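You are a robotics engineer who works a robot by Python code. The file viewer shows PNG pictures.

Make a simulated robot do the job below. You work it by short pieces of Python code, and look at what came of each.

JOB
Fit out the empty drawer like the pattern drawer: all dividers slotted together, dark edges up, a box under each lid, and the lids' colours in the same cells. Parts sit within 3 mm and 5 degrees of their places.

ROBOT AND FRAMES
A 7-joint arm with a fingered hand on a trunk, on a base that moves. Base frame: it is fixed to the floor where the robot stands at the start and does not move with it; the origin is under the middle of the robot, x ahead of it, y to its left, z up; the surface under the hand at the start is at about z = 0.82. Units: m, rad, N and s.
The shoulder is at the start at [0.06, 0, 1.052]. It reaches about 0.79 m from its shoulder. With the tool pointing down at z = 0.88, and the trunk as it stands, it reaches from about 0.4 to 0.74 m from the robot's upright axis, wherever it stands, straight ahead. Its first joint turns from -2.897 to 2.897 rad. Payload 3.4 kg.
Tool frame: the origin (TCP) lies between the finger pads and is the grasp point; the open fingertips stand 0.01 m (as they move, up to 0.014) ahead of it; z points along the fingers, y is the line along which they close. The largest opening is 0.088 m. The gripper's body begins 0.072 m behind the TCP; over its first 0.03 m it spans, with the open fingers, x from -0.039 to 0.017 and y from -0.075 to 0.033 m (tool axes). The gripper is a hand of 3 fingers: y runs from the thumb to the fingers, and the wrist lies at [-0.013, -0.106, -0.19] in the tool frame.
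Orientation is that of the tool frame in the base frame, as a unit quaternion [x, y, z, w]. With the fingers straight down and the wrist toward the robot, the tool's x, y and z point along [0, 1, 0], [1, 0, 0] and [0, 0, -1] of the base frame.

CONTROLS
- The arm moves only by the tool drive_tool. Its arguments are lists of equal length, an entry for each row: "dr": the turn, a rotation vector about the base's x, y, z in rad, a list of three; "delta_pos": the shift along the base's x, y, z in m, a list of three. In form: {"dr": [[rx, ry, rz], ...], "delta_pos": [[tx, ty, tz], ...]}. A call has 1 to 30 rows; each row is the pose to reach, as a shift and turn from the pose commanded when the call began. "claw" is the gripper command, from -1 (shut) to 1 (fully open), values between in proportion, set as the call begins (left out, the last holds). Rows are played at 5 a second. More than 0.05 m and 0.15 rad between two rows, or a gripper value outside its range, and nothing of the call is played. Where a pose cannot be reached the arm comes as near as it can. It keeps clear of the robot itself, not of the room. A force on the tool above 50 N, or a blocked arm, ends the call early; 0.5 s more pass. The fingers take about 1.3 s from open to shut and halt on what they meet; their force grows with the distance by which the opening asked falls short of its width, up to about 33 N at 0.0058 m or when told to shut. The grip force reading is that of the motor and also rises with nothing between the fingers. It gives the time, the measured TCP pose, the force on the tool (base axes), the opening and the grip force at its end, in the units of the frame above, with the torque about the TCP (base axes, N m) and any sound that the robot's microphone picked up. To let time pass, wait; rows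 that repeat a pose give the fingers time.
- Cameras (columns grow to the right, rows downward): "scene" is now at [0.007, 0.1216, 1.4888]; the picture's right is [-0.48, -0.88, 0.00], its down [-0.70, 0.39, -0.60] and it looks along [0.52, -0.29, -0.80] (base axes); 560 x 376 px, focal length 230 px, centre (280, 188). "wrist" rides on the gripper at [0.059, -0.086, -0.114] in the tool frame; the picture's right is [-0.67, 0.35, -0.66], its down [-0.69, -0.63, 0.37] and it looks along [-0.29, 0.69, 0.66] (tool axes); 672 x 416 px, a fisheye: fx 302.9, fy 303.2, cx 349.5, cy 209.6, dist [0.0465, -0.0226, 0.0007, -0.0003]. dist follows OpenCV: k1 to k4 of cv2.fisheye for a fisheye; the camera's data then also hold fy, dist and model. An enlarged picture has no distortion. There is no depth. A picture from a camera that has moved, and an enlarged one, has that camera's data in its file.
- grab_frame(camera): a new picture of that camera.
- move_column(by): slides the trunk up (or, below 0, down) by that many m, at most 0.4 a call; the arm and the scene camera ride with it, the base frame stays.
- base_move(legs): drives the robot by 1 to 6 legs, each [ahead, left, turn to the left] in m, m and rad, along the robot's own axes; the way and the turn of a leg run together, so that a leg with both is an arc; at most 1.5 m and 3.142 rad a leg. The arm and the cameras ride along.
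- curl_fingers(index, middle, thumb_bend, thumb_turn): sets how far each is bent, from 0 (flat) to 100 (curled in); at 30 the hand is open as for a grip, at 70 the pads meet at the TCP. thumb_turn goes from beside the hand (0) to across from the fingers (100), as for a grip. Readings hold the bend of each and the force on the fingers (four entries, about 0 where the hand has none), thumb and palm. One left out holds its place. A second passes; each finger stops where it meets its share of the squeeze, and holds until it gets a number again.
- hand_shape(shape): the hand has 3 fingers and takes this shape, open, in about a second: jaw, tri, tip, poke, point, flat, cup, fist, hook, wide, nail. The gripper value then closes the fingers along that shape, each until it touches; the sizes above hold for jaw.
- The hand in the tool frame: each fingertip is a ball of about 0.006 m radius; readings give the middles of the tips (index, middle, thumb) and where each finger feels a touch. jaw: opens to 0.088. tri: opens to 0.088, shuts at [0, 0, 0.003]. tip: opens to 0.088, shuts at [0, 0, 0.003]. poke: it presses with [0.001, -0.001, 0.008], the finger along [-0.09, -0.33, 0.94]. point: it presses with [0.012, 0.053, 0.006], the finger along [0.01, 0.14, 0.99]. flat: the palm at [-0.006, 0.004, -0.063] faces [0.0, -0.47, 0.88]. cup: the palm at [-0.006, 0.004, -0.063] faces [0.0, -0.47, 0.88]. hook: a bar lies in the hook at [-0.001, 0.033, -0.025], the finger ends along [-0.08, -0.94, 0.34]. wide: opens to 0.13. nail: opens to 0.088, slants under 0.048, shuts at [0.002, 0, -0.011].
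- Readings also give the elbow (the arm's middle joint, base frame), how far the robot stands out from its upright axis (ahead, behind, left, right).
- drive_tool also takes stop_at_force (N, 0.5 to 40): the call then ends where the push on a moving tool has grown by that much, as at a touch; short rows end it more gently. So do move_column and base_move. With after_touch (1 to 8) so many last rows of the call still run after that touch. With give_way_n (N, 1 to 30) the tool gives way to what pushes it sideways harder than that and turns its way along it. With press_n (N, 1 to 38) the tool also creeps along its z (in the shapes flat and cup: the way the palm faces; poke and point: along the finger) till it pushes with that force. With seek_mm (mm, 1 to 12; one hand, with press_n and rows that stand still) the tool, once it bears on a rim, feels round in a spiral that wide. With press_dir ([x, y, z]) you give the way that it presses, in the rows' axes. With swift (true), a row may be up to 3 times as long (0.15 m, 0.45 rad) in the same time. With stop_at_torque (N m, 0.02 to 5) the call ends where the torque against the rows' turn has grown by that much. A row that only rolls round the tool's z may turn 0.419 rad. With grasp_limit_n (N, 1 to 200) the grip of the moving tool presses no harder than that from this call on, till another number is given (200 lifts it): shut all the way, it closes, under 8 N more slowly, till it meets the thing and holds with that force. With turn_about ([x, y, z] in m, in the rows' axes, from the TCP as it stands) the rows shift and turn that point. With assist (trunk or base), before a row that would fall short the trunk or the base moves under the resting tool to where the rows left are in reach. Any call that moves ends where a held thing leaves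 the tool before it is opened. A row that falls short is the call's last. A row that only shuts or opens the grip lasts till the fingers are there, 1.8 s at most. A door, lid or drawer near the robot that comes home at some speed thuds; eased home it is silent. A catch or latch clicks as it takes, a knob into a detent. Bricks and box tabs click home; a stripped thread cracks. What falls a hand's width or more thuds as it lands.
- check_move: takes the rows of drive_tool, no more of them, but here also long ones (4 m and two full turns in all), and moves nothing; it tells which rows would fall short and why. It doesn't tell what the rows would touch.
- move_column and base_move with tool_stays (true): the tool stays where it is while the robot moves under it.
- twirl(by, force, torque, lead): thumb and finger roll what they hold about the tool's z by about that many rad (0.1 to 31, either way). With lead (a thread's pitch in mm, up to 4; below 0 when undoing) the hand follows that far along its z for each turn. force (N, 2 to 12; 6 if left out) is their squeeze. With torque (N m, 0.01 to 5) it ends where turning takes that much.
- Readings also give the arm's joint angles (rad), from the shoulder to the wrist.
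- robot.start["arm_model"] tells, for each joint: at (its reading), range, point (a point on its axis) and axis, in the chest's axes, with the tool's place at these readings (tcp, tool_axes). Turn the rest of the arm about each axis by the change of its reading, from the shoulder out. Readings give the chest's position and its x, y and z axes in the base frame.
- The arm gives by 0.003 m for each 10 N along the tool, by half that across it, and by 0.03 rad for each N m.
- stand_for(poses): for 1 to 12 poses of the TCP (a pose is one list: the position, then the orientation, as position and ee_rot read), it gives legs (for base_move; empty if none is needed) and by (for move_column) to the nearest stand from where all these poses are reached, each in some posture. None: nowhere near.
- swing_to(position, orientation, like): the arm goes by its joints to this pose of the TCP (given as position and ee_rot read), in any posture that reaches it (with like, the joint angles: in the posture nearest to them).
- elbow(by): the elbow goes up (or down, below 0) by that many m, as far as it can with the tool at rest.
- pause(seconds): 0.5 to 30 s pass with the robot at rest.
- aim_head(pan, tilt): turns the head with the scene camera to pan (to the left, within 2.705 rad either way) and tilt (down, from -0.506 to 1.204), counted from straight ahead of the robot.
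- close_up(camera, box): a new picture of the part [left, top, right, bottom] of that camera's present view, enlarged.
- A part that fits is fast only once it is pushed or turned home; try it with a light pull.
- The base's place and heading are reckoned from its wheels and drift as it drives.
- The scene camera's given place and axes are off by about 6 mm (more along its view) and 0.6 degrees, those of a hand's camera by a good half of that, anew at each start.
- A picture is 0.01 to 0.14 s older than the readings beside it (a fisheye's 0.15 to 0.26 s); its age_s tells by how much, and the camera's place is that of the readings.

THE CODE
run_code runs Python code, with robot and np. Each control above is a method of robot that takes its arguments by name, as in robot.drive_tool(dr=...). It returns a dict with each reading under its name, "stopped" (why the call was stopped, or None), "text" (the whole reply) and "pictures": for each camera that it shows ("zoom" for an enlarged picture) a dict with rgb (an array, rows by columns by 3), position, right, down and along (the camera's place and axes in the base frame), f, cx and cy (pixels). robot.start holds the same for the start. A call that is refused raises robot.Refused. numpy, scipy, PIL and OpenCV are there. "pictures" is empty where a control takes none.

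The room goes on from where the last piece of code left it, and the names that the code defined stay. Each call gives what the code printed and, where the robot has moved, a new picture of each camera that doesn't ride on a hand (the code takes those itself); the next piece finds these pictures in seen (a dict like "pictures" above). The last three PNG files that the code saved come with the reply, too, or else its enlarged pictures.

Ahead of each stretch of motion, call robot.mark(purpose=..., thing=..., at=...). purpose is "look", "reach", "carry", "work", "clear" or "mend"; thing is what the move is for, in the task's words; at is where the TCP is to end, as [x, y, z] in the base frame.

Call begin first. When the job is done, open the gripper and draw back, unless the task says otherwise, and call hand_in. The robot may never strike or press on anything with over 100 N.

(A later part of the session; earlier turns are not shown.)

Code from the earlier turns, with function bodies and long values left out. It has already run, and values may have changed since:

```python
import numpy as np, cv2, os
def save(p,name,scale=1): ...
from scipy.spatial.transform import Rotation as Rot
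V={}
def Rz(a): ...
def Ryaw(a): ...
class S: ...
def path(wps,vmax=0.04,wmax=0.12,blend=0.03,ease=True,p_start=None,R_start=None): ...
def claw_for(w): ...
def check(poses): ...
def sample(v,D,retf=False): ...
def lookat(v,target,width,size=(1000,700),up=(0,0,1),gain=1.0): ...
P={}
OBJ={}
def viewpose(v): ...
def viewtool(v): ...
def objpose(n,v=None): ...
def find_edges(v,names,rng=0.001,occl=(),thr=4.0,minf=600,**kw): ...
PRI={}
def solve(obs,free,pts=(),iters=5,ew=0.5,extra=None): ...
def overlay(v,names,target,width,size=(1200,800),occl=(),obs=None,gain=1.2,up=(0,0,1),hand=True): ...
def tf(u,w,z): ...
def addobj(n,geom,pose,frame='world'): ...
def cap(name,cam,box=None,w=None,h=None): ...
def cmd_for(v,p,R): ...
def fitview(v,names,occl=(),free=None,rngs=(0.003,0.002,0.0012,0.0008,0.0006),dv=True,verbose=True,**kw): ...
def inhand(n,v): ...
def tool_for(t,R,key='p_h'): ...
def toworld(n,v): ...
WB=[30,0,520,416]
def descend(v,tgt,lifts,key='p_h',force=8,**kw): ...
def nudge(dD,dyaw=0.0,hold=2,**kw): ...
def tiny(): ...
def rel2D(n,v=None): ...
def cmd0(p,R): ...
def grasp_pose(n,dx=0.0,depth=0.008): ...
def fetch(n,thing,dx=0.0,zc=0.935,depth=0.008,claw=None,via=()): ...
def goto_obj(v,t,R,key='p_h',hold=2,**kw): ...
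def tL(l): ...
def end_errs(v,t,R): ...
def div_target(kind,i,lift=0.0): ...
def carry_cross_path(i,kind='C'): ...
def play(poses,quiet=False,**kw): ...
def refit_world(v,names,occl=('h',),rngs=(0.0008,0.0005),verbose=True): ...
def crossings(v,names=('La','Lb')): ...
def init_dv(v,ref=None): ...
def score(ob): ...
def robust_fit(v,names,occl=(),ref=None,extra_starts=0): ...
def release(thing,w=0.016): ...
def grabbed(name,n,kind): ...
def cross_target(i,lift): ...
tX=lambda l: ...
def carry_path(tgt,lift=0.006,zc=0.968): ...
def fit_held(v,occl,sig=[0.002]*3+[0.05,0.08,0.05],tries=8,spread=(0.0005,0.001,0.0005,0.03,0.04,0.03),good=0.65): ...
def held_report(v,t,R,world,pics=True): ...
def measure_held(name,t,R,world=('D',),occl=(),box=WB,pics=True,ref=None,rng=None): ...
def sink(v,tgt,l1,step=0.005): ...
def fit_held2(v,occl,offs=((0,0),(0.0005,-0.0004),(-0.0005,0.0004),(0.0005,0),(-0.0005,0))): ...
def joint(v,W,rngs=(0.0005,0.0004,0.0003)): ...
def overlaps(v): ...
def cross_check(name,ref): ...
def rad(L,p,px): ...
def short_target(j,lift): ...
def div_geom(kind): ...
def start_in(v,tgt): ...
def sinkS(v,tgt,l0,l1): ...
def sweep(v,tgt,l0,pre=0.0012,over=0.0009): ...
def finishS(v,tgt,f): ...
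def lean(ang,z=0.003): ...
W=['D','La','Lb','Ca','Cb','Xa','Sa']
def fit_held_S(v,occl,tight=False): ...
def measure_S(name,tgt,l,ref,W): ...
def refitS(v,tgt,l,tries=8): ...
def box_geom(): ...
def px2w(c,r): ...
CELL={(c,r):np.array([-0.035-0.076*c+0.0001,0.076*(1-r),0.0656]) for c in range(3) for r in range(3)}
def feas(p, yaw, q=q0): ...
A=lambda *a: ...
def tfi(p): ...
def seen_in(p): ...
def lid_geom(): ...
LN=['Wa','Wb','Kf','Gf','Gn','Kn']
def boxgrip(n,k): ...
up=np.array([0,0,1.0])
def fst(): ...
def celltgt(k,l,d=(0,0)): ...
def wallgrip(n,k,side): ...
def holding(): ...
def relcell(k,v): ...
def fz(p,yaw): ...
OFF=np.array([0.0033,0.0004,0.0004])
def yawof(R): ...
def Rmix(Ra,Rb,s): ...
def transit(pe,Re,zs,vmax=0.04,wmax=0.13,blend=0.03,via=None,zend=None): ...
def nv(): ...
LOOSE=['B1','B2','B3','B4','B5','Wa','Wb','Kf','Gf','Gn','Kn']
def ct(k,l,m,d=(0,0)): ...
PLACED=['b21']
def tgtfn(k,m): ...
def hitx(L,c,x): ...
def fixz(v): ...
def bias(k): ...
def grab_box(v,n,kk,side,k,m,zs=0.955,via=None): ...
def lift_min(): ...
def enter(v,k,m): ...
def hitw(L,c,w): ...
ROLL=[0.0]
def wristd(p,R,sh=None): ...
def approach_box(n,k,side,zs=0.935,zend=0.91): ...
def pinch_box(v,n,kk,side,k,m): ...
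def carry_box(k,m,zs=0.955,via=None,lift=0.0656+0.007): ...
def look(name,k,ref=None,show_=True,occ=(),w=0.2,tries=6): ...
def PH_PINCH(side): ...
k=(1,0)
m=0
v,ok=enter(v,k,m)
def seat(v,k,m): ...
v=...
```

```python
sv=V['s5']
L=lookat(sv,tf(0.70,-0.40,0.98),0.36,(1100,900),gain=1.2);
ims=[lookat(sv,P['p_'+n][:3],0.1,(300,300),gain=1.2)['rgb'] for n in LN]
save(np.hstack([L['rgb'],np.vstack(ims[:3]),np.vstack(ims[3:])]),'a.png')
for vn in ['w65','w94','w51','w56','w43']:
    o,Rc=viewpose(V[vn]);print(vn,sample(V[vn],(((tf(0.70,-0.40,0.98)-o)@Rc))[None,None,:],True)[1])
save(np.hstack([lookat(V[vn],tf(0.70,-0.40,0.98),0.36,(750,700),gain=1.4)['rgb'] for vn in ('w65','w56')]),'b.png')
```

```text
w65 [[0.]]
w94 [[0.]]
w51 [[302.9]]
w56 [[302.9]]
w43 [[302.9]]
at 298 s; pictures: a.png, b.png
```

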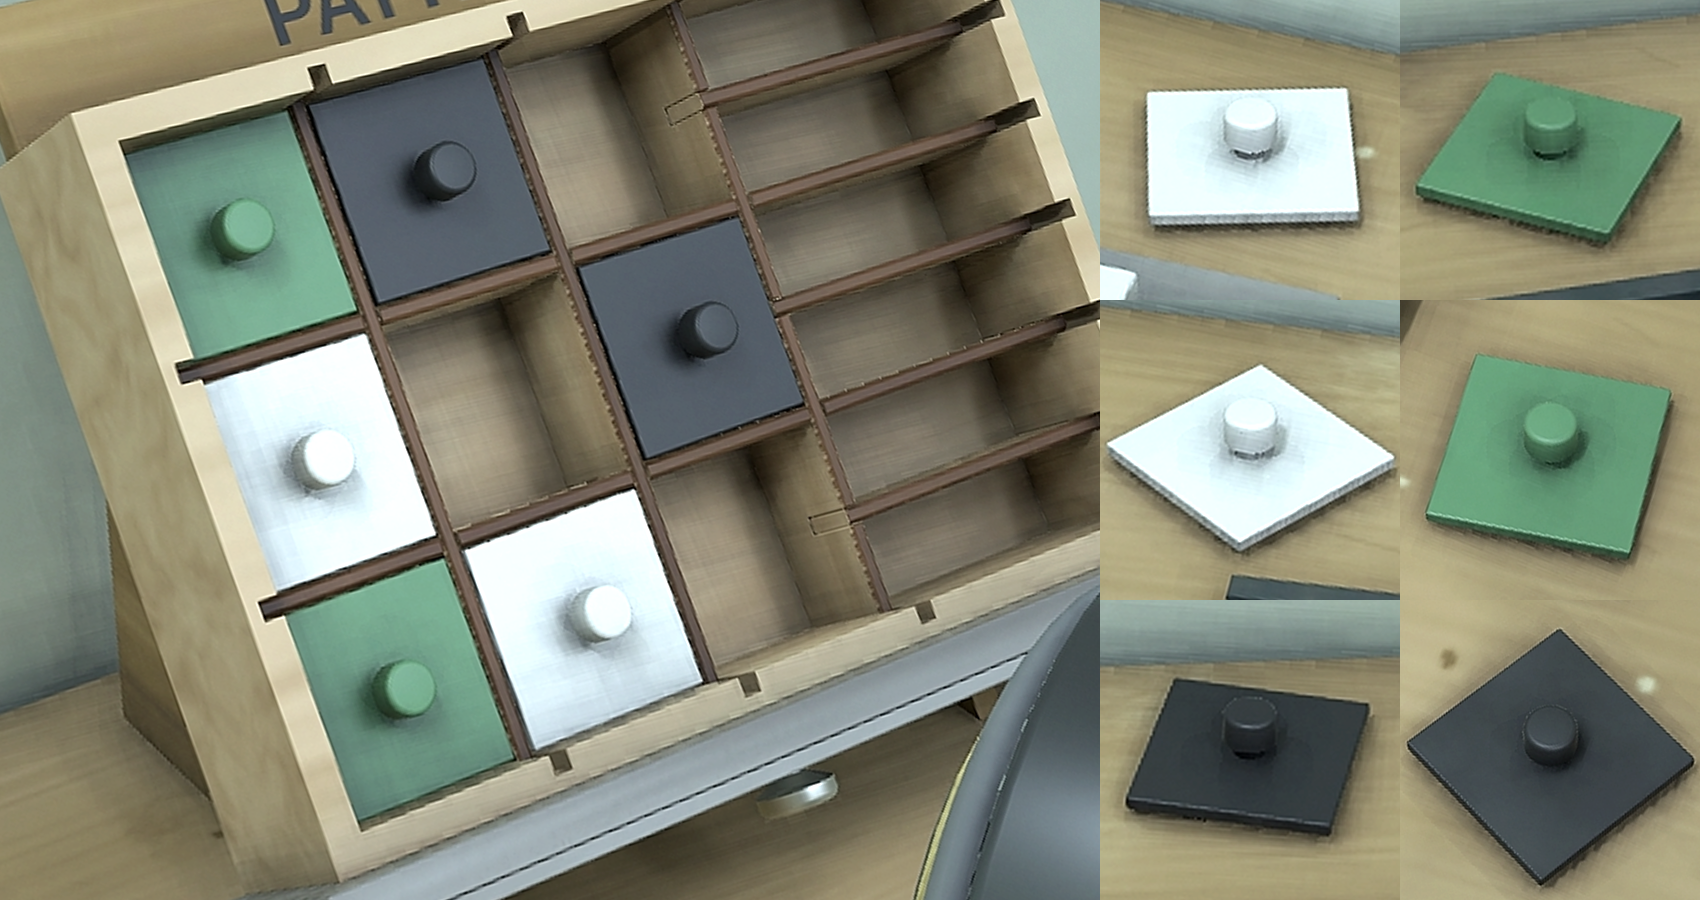

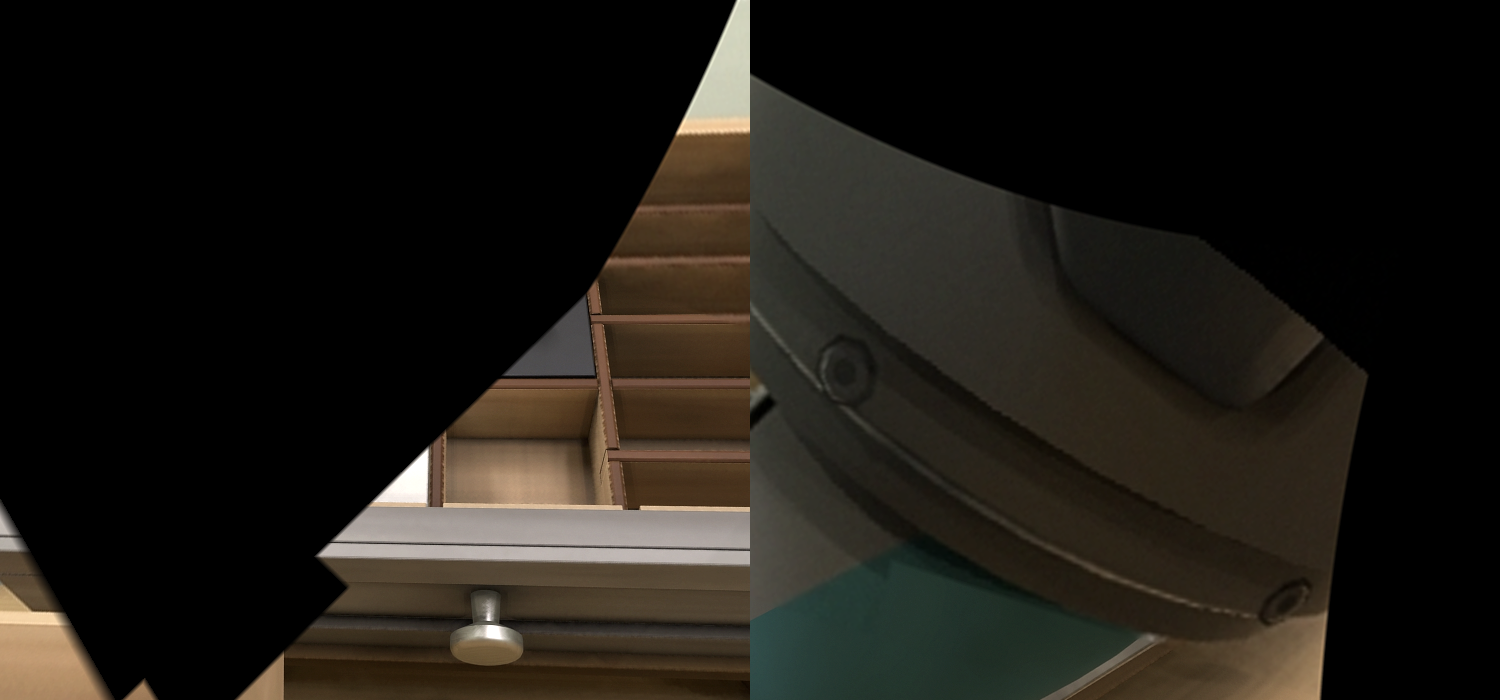

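```python
def PH_LID(rel,pitch=0.0,roll=0.0,hk=0.011):
    M=Rot.from_rotvec([pitch,roll,0]).as_matrix()@Rz(rel)
    yaw=np.arctan2(M[1,0],M[0,0]);rv=Rot.from_matrix(Rz(-yaw)@M).as_rotvec()
    for _ in range(5):
        rv=Rot.from_matrix(Rz(-yaw)@M).as_rotvec();yaw+=rv[2]
    return np.r_[np.array([-0.0015,-0.0002,0.0028])+M@[0,0,hk],yaw,rv[0],rv[1]]
def lidgrip(n,kk,ph):
    t,R=objpose(n);P['p_h'][:]=ph;OBJ['h']['geom']=lid_geom
    return tool_for(t,Ryaw(P['p_'+n][3]+kk*np.pi/2))
def approach_lid(n,kk,ph,zs=0.93,zend=0.90,extra=[],dh=0.02,via=None,thing='lid'):
    pg,Rg=cmd0(*lidgrip(n,kk,ph));ps=transit(pg+up*(dh+0.006),Rg,zs,zend=zend,via=via)+[(pg+up*(dh+0.001),Rg),(pg+up*dh,Rg)]
    c=check(ps+[(pg,Rg),(pg+up*0.04,Rg)]);print(len(ps),'yaw',yawof(Rg),'wrist',wristd(pg+OFF,Rg),c[:300])
    if not c.startswith('every'): return None
    robot.mark(purpose='reach',thing=thing,at=[float(x) for x in pg])
    r=play(ps+[ps[-1]],claw=claw_for(0.03))
    v=cap(nv(),'wrist',WB);ob=robust_fit(v,[n]);
    oth=[m for m in LOOSE if m!=n and np.linalg.norm(P['p_'+m][:2]-pg[:2])<0.35]+extra
    ob=fitview(v,[n]+oth,occl=[x for x in W if x not in oth],free={'p_'+n:[0.001,0.001,0.0002,0.01,0.002,0.002]},rngs=(0.002,0.001,0.0006))
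    print('off',viewtool(v)[0]-S.p,inhand(n,v))
    save(overlay(v,[n]+oth,P['p_'+n][:3]+[0,0,0.015],0.16,(1200,900),obs=ob),'a.png');return v
REL=0.96
ph=PH_LID(REL,0.03)
v=approach_lid('Gn',0,ph,extra=['D'],thing='green lid')
```

```text
15 yaw 0.686102203129926 wrist 0.348614017703242 every row is in reach
fingertips at the last pose, as now bent (base frame): [[0.495, 0.114, 0.88], [0.504, 0.103, 0.88], [0.473, 0.089, 0.88]]
time_s 302.2 | position [0.486, 0.0998, 0.8638] | ee_rot [0.43, 0.902, 0.014, 0.012] | contact_force [0.7, -0.9, -0.1] | wrist_torque [0.02, 0.01, 0.0] | opening 0.0295 | grasp_force 0.0 | finger forces [0.0, 0.0, 0.0, 0.0, 0.0, 0.0] | joint angles [0.213, 0.417, 0.293, 2.1, 1.302, 0.283, -1.873] | stopped None
   start 57 0.543 [-0.0012 -0.0006  0.0017 -0.0001  0.0015 -0.0005]
   start 57 0.542 [-0.0012 -0.0006  0.0017 -0.0001  0.0015 -0.0005]
   start 57 0.542 [-0.0012 -0.0006  0.0017 -0.0001  0.0015 -0.0005]
w99 (201, 0.3177516828904832, 1.0) {'Gn': 116, 'Kn': 85}
p_Gn       [ 0.4864  0.0987  0.8284 -0.2776  0.0004  0.0007] +- [0.0001 0.0002 0.0002 0.0029 0.0019 0.0019]
dv_w99     [-0.0007  0.0003 -0.0002 -0.0002  0.0015 -0.0003] +- [0.0025 0.0018 0.0019 0.0003 0.0004 0.0002]
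off [0.0035 0.0019 0.0001] [-0.0024 -0.0026  0.0334  0.9574  0.026  -0.025 ]
at 302 s; pictures: scene, a.png
```

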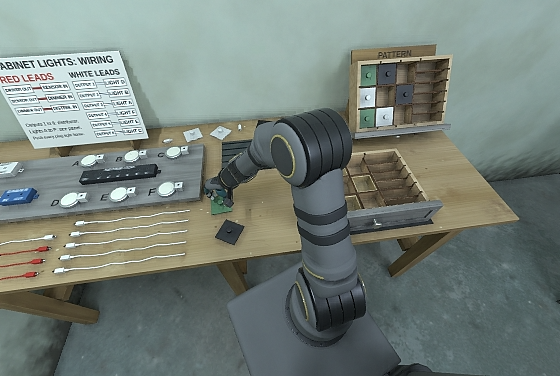

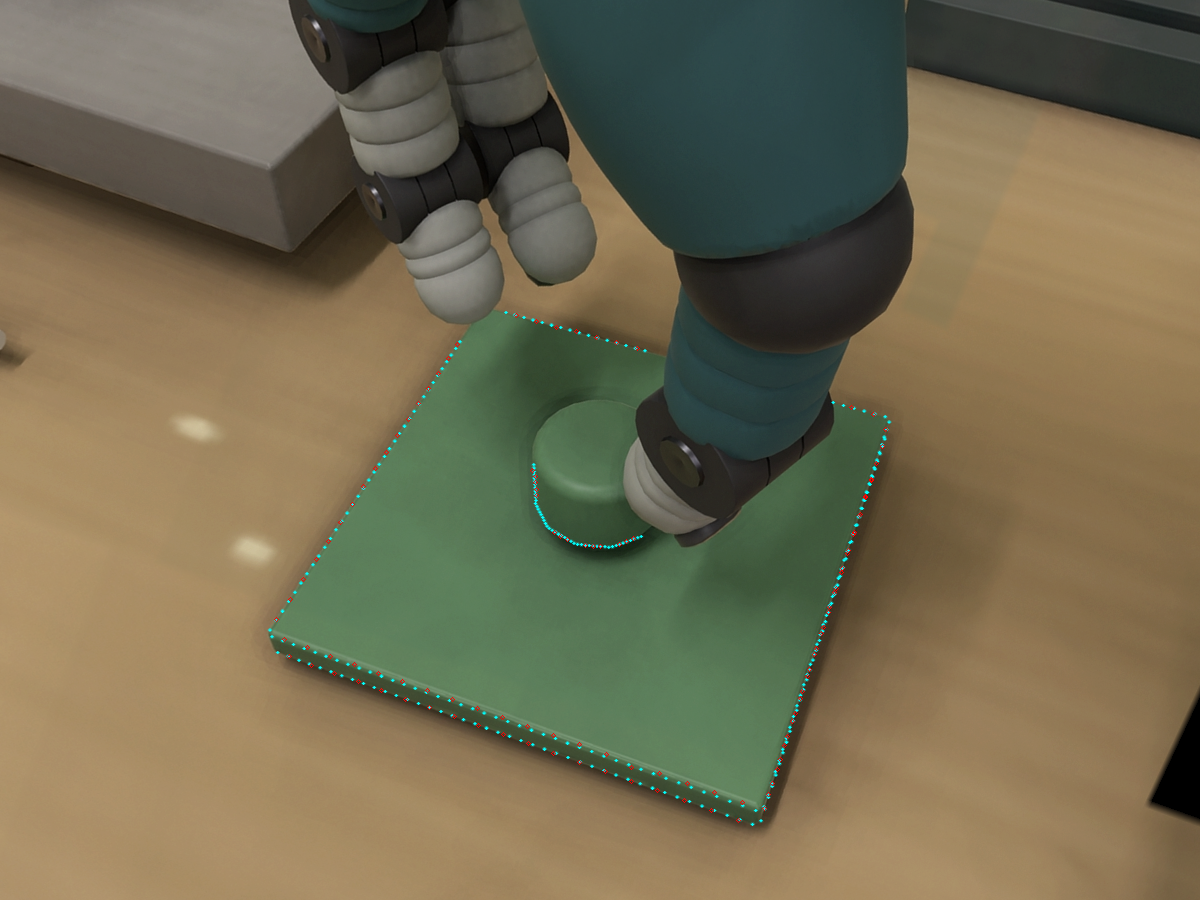

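```python
LZ=0.0397+0.004
def lt(k,l,m=0,d=(0,0)): return ct(k,LZ+l,m,d)
def holding():
    f=S.last['finger forces'];return f[4]>4 and f[0]+f[1]>4
def pinch_lid(v,n,kk,ph,k,thing,force=15,lift=None):
    pg,Rg=cmd_for(v,*lidgrip(n,kk,ph));print('corr',pg-S.p)
    ps=path([(pg+up*0.012,Rg),(pg,Rg)],vmax=0.009,blend=0.002,ease=False)
    r=play(ps+[ps[-1]],quiet=True)
    r=play([(S.p,S.R)],claw=-1,grasp_limit_n=force,quiet=True);fst()
    if not holding(): print('NOT HOLDING');return None
    robot.mark(purpose='carry',thing=thing,at=[float(x) for x in lt(k,0.014)[0]])
    d=up if lift is None else lift
    r=play([(S.p+d*0.006,S.R),(S.p+d*0.018,S.R)],quiet=True);fst()
    v=cap(nv(),'wrist',WB);ob=fit_held(v,[],sig=[0.002]*3+[0.1,0.08,0.08],tries=8,good=0.55,spread=(0.001,0.001,0.001,0.05,0.03,0.03))
    print('nominal',ph)
    o,Rt=viewtool(v);save(overlay(v,['h'],o+Rt@P['p_h'][:3],0.13,(1100,900),obs=ob),'a.png');LOOSE.remove(n);return v
k=(0,2)
v=pinch_lid(v,'Gn',0,ph,k,'green lid')
```

```text
corr [-0.0003 -0.0017 -0.0197]
{'touch': [[0.0019, 0.008, 0.0024], [-0.0075, 0.0058, 0.0034], [0.0001, -0.0086, 0.0027]], 'finger forces': [6.1, 4.1, 0.1, 0.0, 9.8, 0.0], 'opening': 0.0132, 'grasp_force': 10.9, 'mean force': [0.32, -0.16, 0.14], 'fingertips': [[0.0051, 0.0111, 0.0036], [-0.0098, 0.0086, 0.003], [0.0008, -0.012, 0.0016]]}
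{'touch': [[0.0036, 0.0083, 0.0032], [-0.0066, 0.0055, 0.0026], [0.0005, -0.0076, 0.0019]], 'finger forces': [5.7, 3.4, 0.0, 0.0, 8.7, 0.0], 'opening': 0.0125, 'grasp_force': 10.6, 'mean force': None, 'fingertips': [[0.006, 0.0108, 0.0033], [-0.0092, 0.0085, 0.0026], [0.0008, -0.012, 0.0016]]}
held 1 59 102 0.354 [-0.0003 -0.0009  0.0138  0.9259  0.0405 -0.0098]
nominal [-0.0015 -0.0005  0.0138  0.96    0.0172 -0.0246]
at 306 s; pictures: scene, a.png
```

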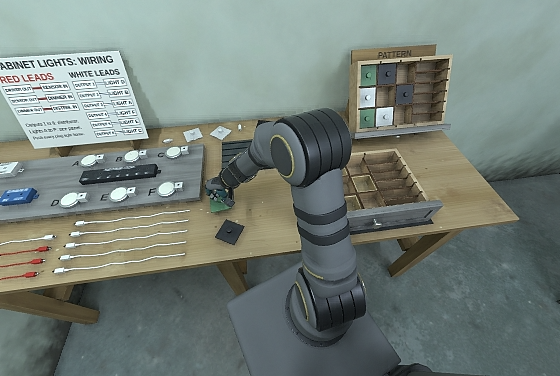

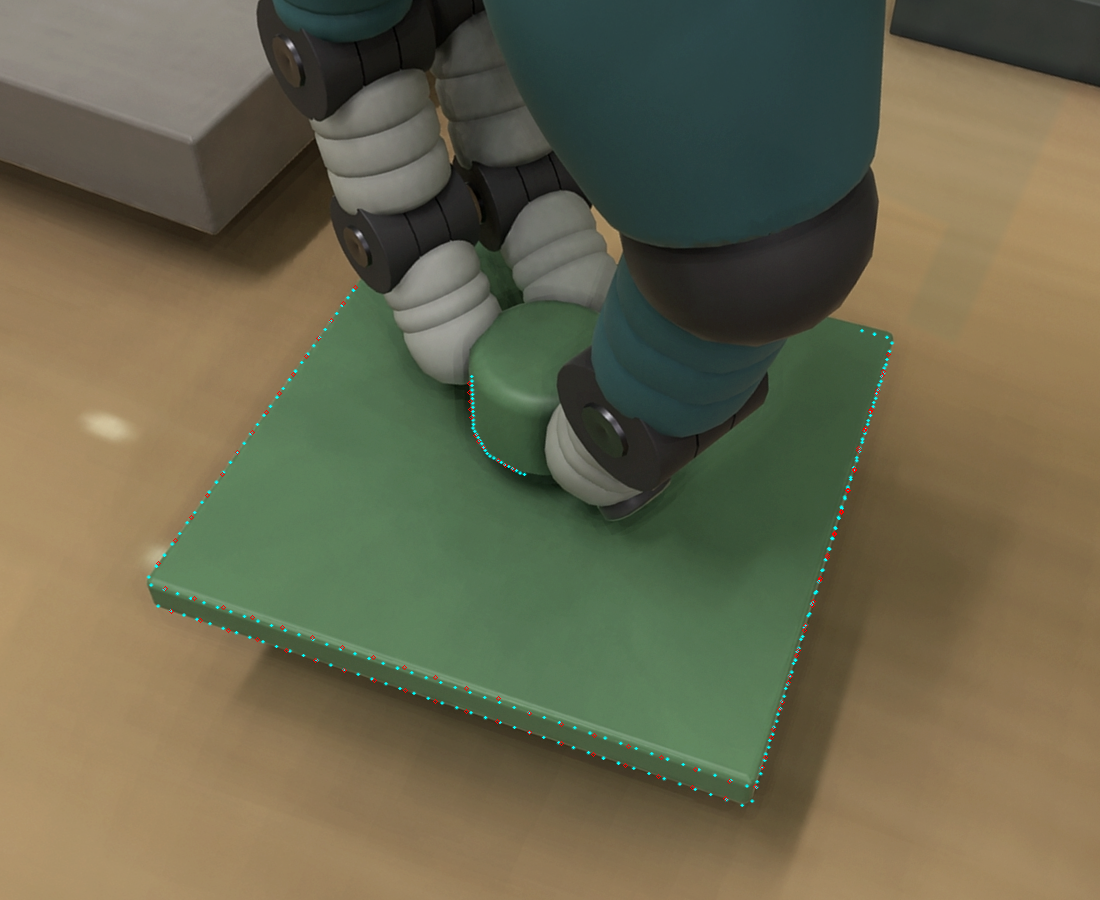

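```python
def carry_lid(k,m=0,zs=0.945,via=None,lift=0.032):
    ph_,Rh=cmd0(*tool_for(*lt(k,lift,m,bias(k))))
    ps=transit(ph_+up*0.003,Rh,zs,vmax=0.035,wmax=0.11,blend=0.025,via=via)+[(ph_,Rh)]
    c=check(ps)
    if not c.startswith('every'): print(c);return None
    r=play(ps+[ps[-1]]*2);fst()
    if not holding(): print('LOST');return None
    return look(nv(),k,occ=PLACED)
v=carry_lid(k,0,zs=0.948)
```

```text
time_s 309.4 | position [0.2849, -0.1867, 0.9214] | ee_rot [0.477, 0.879, 0.01, 0.022] | contact_force [-0.4, 0.1, -0.5] | wrist_torque [0.0, -0.02, 0.02] | opening 0.0114 | grasp_force 10.7 | finger forces [7.4, 6.1, 0.1, 0.1, 8.9, 0.0] | joint angles [0.634, 0.065, -0.461, 2.323, 0.871, 1.021, -2.251] | stopped None
{'touch': [[0.0034, 0.0083, 0.0025], [-0.0055, 0.0062, 0.005], [0.0011, -0.0078, 0.0016]], 'finger forces': [7.4, 6.1, 0.1, 0.1, 8.9, 0.0], 'opening': 0.0114, 'grasp_force': 10.7, 'mean force': [0.13, 0.03, -0.27], 'fingertips': [[0.0053, 0.011, 0.0032], [-0.0092, 0.0085, 0.0026], [0.0008, -0.012, 0.0016]]}
held 5 47 102 0.452 [ 0.0006 -0.0017  0.0135  0.945   0.1091 -0.0312]
   start 275 0.493 [ 0.0022 -0.0003  0.0013  0.0001 -0.0014 -0.0004]
   start 273 0.489 [ 0.0022 -0.0004  0.0013  0.0001 -0.0014 -0.0004]
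   start 273 0.488 [ 0.0022 -0.0004  0.0013  0.0001 -0.0014 -0.0004]
held [ 0.0006 -0.0016  0.0135  0.9449  0.1065 -0.0316]
rel (mm, rad) [ -1.9403  -0.6362 -75.4872   0.0608  -0.0136   0.0185] off [ 0.0022  0.0004 -0.0001] n 102 0.47 586 0.49
at 309 s; pictures: scene, a.png
```

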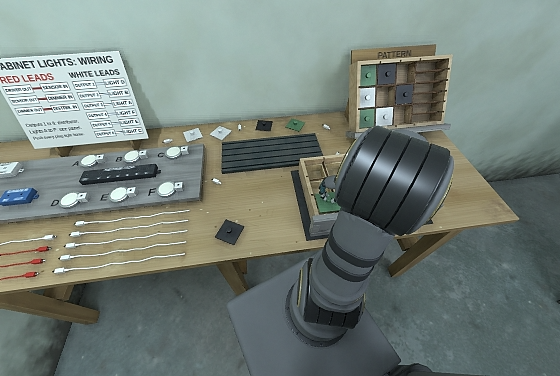

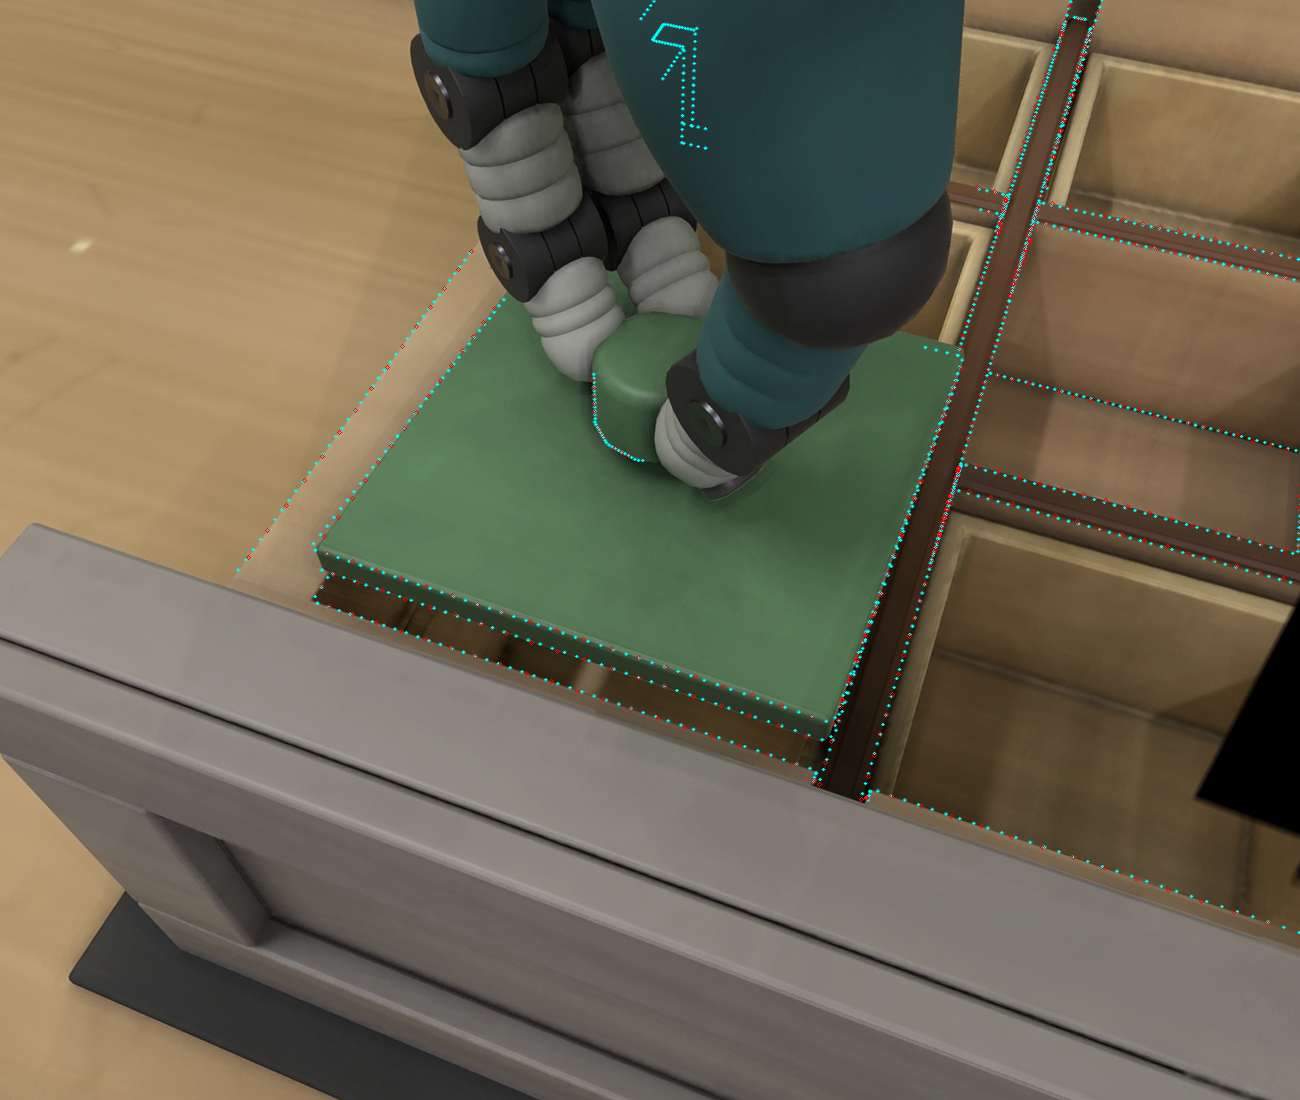

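```python
def ltfn(k,m=0):
    b=bias(k);return lambda l:lt(k,l,m,b*np.clip((l-0.008)/0.012,0,1))
r=descend(v,ltfn(k),[0.031,0.029,0.026,0.021,0.016,0.011,0.007,0.007,0.007],force=4);fst()
v=look(nv(),k,ref=v,occ=PLACED,w=0.15)
```

```text
time_s 311.4 | position [0.2843, -0.1879, 0.8973] | ee_rot [0.47, 0.881, 0.017, 0.055] | contact_force [0.3, -0.9, -0.2] | wrist_torque [0.01, -0.03, -0.02] | opening 0.0119 | grasp_force 10.8 | finger forces [7.0, 5.2, 0.1, 0.0, 8.7, 0.1] | joint angles [0.661, 0.143, -0.463, 2.367, 1.009, 1.002, -2.466] | stopped None
{'touch': [[0.0034, 0.0085, 0.0031], [-0.0064, 0.0067, 0.0028], [-0.0001, -0.0076, 0.0015]], 'finger forces': [7.0, 5.2, 0.1, 0.0, 8.7, 0.1], 'opening': 0.0119, 'grasp_force': 10.8, 'mean force': [0.06, -0.21, -0.85], 'fingertips': [[0.0053, 0.011, 0.0032], [-0.0092, 0.0085, 0.0026], [0.0008, -0.012, 0.0016]]}
held 5 28 51 0.378 [ 0.0001 -0.0019  0.0128  0.9409  0.0669 -0.043 ]
   start 319 0.376 [ 0.0021 -0.0025 -0.0006 -0.0017  0.0009  0.0004]
   start 319 0.371 [ 0.0019 -0.0026 -0.0006 -0.0017  0.0009  0.0003]
   start 318 0.372 [ 0.0019 -0.0026 -0.0006 -0.0017  0.0009  0.0003]
held [ 0.0001 -0.0018  0.0129  0.9419  0.0648 -0.0426]
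rel (mm, rad) [ -1.1369   0.4872 -51.3515  -0.0482  -0.0187   0.0008] off [ 0.0022 -0.0003 -0.0001] n 52 0.51 550 0.38
at 311 s; pictures: scene, a.png
```

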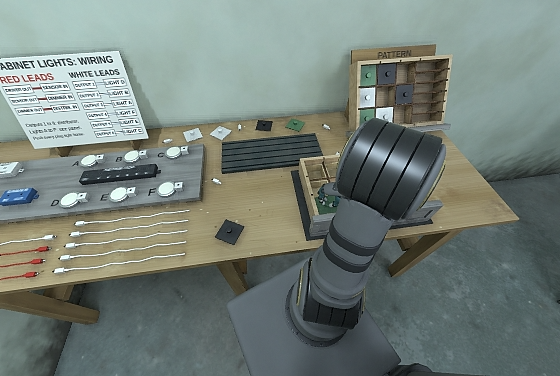

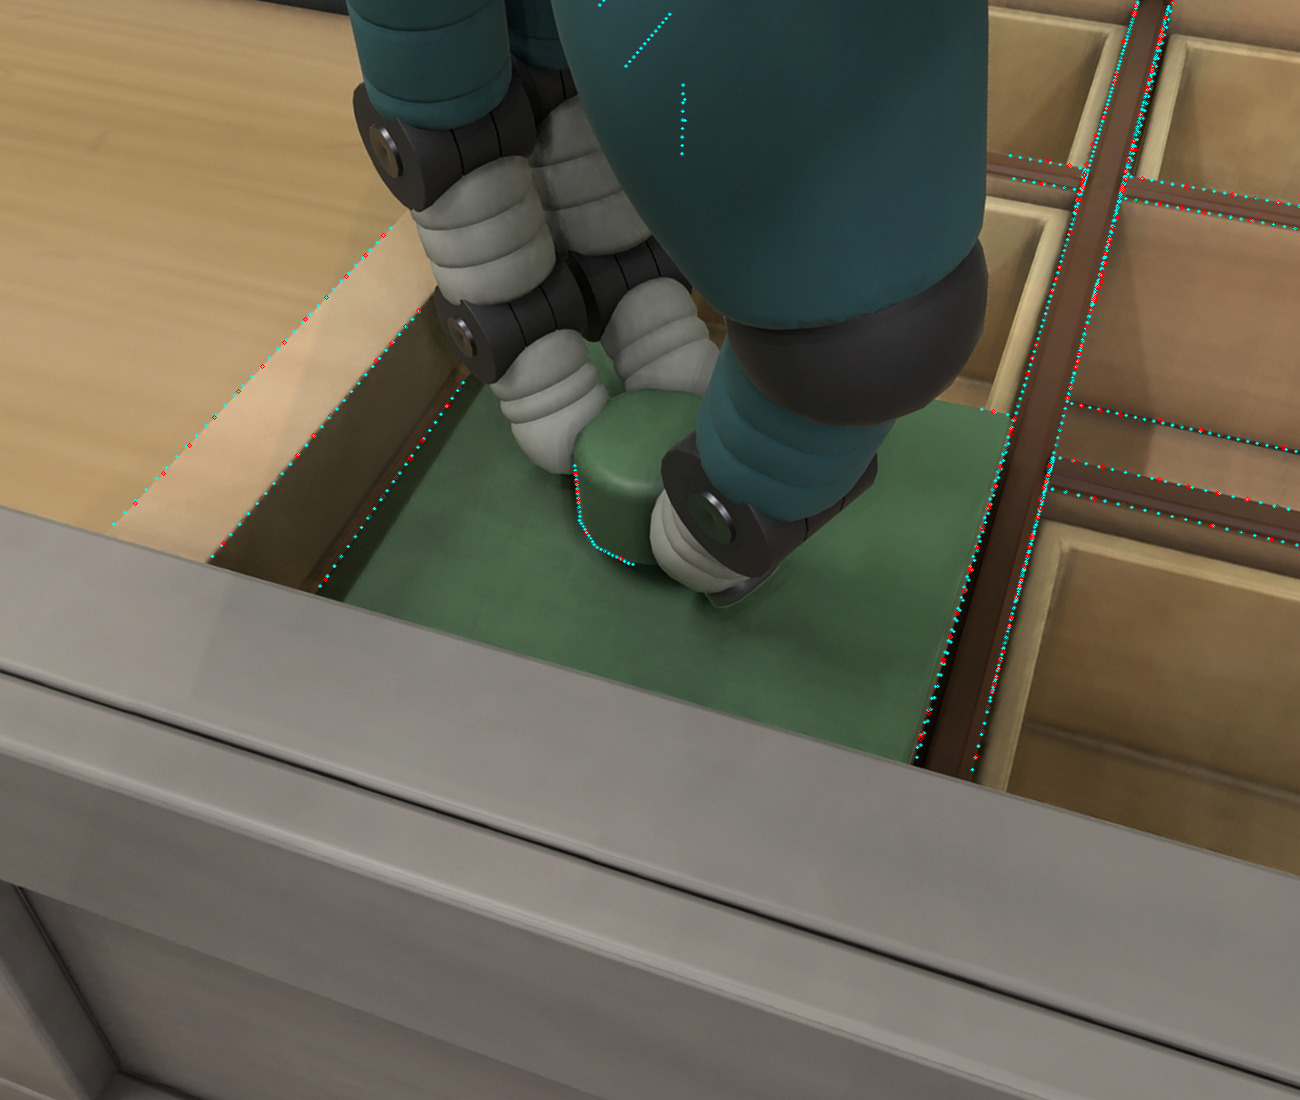

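```python
def Mof(a): return Rz(a[3])@Rot.from_rotvec([a[4],a[5],0]).as_matrix()
def knob_of(a): return a[:3]+Mof(a)@[0,0,-0.011]
def with_knob(kn,ang): 
    a=np.r_[0,0,0,ang];a[:3]=kn+Mof(a)@[0,0,0.011];return a
def fit_lid(v,a0,occl,spread=0.04,n=10,sk=0.0004):
    kn=knob_of(a0);rs=np.random.RandomState(0);res=[]
    for i in range(n):
        P['p_h'][:]=with_knob(kn,a0[3:]+(rs.randn(3)*spread*[0.5,1,1] if i else 0));PRI['p_h']=a0.copy()
        for rng in (0.0012,0.0008,0.0005):
            ob=find_edges(v,['h'],rng,occl,thr=2.5);solve(ob,{'p_h':[0.003]*3+[0.08]*3},iters=3,extra=lambda:(knob_of(P['p_h'])-kn)/sk)
        res.append((score(ob),P['p_h'].copy(),ob))
    PRI.pop('p_h');res.sort(key=lambda x:-x[0])
    for s,a,_ in res[:4]: print('   ',round(s,1),a)
    P['p_h'][:]=res[0][1];return res[0][2]
a0=np.array([0.0006,-0.0016,0.0135,0.9449,0.1065,-0.0316]);print(knob_of(a0),knob_of(np.array([-0.0003,-0.0009,0.0138,0.9259,0.0405,-0.0098])))
o1=fit_lid(v,with_knob(knob_of(a0),[0.95,0.13,-0.04]),W+PLACED)
print(relcell(k,v))
save(overlay(v,['h'],celltgt(k,0.05)[0],0.11,(1300,1000),obs=o1,occl=W+PLACED,gain=1.8),'a.png')
```

```text
[-0.0001 -0.0006  0.0026] [-0.0006 -0.0005  0.0028]
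    28.5 [-0.     -0.0016  0.0133  0.9458  0.0577 -0.0393]
    28.5 [-0.     -0.0016  0.0133  0.9458  0.0578 -0.0393]
    28.4 [-0.     -0.0016  0.0133  0.9458  0.058  -0.0394]
    28.3 [-0.     -0.0016  0.0133  0.9459  0.0577 -0.0393]
[ -1.0101   0.8509 -50.9861  -0.0551  -0.015    0.0046]
at 311 s; pictures: a.png
```

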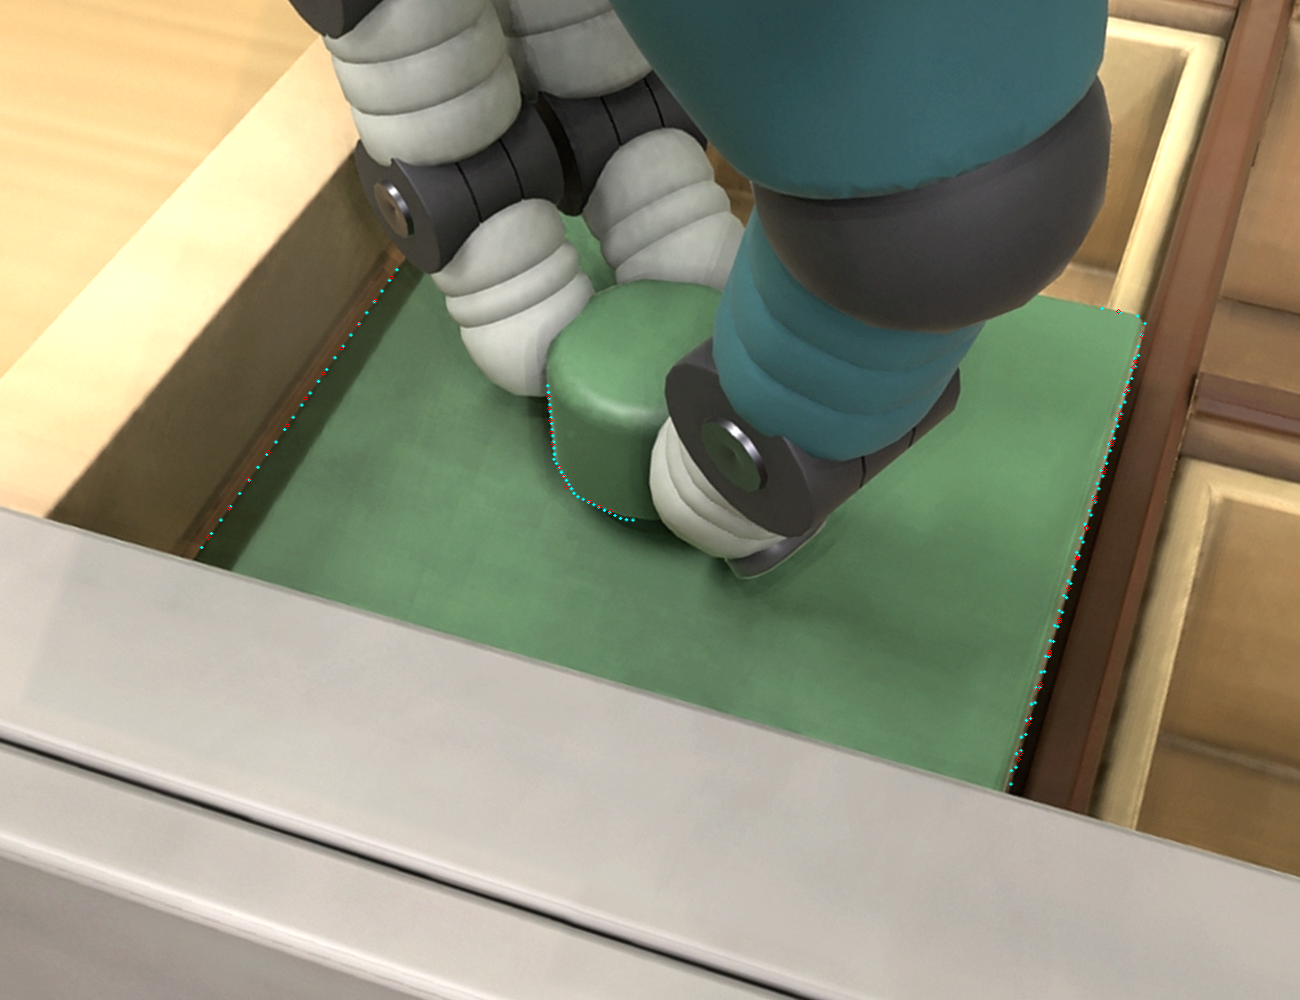

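```python
P['p_h'][:]=with_knob(knob_of(P['p_h']),[0.945,0.07,-0.038])
r=descend(v,ltfn(k),[0.006,0.0045,0.003,0.0015,0.0,-0.001,-0.002,-0.002],force=4);fst();print(r['text'][-80:])
v1=v;v=cap(nv(),'wrist',WB);ob=robust_fit(v,W,occl=['h']+PLACED,ref=v1)
o1=fit_lid(v,P['p_h'].copy(),W+PLACED,n=5);print(relcell(k,v),viewtool(v)[0]-S.p)
save(overlay(v,['h'],celltgt(k,0.05)[0],0.12,(1300,1000),obs=o1,occl=W+PLACED,gain=1.8),'a.png')
```

```text
time_s 313.0 | position [0.2847, -0.1858, 0.8929] | ee_rot [0.471, 0.881, 0.023, 0.031] | contact_force [-1.0, 1.0, 1.4] | wrist_torque [0.01, -0.03, -0.02] | opening 0.0112 | grasp_force 15.6 | finger forces [10.2, 5.8, 0.0, 0.0, 13.1, 0.1] | joint angles [0.656, 0.175, -0.459, 2.34, 0.99, 1.016, -2.419] | stopped stopped in row 6: the force on the tool changed by as much as was asked; the commanded pose now lies on the row's line, as far along as the tool got
STOPPED stopped in row 6: the force on the tool changed by as much as was asked; the commanded pose now lies on the row's line, as far along as the tool got
{'touch': [[0.0025, 0.0072, 0.0026], [-0.0074, 0.0055, 0.0049], [0.0005, -0.0095, 0.0017]], 'finger forces': [10.2, 5.8, 0.0, 0.0, 13.1, 0.1], 'opening': 0.0112, 'grasp_force': 15.6, 'mean force': None, 'fingertips': [[0.0056, 0.0101, 0.0027], [-0.0096, 0.0094, 0.0032], [-0.0004, -0.012, 0.0027]]}
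ked; the commanded pose now lies on the row's line, as far along as the tool got
   start 163 0.6 [-0.0097 -0.0116  0.0013 -0.0057  0.0025 -0.    ]
   start 327 0.378 [ 0.0028 -0.0033  0.0018 -0.0011  0.001  -0.001 ]
   start 326 0.378 [ 0.0028 -0.0033  0.0018 -0.0011  0.001  -0.001 ]
    26.9 [-0.001  -0.0016  0.0132  0.9378  0.0103 -0.0387]
    26.8 [-0.0011 -0.0015  0.0131  0.938  -0.0012 -0.0414]
    26.6 [-0.0011 -0.0015  0.0131  0.938  -0.0012 -0.0415]
    26.3 [-0.0008 -0.0017  0.0131  0.9367  0.0274 -0.0355]
[  0.1916   0.5196 -46.5684  -0.0594   0.0033  -0.0016] [ 0.0031  0.0017 -0.0011]
at 313 s; pictures: scene, a.png
```

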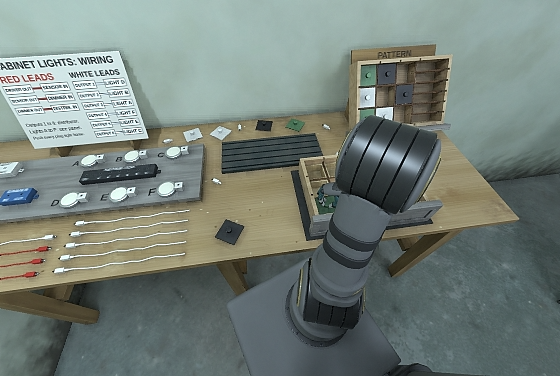

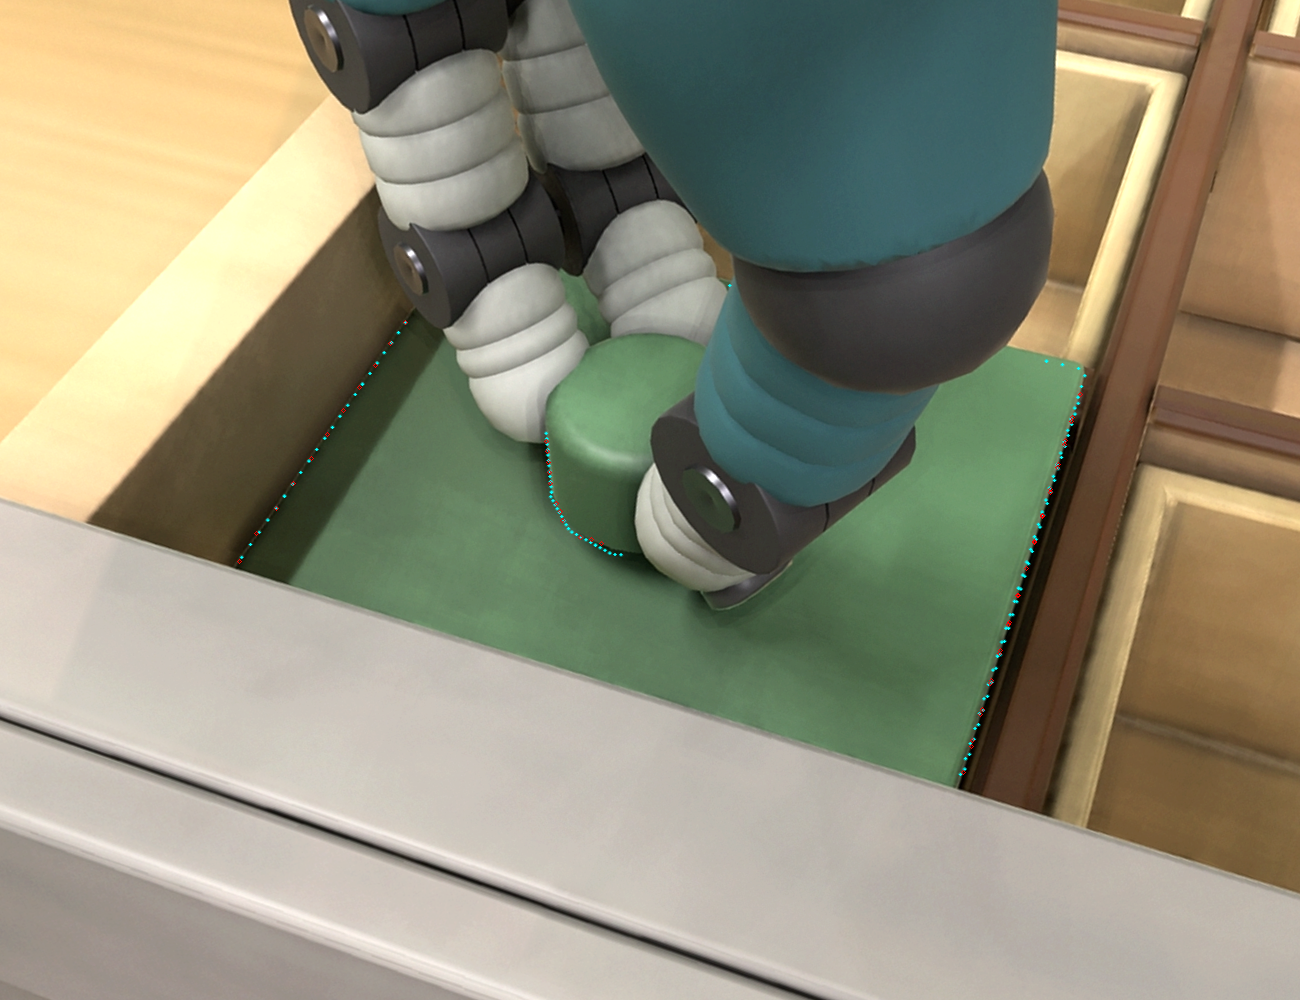

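```python
vcur=v
ims=[]
for n,vn in [('Kn','w82'),('Wb','w67'),('Wb','w2'),('Gn','w92'),('Gf','w97'),('Wb','w92')]:
    t=P['p_'+n][:3];o=viewpose(V[vn])[0];print(n,vn,'elev',np.degrees(np.arcsin((o-t)[2]/np.linalg.norm(o-t))).round(1),np.linalg.norm(o-t).round(3))
    L=lookat(V[vn],t,0.105,(800,400),gain=1.0);im=(255*(L['rgb']/255.)**0.5).astype(np.uint8);ims.append(im)
save(np.vstack([np.hstack(ims[0:2]),np.hstack(ims[2:4]),np.hstack(ims[4:6])]),'a.png')
```

```text
Kn w82 elev 22.4 0.48
Wb w67 elev 14.5 0.752
Wb w2 elev 32.3 0.273
Gn w92 elev 18.7 0.508
Gf w97 elev 18.7 0.49
Wb w92 elev 13.6 0.691
at 313 s; pictures: a.png
```

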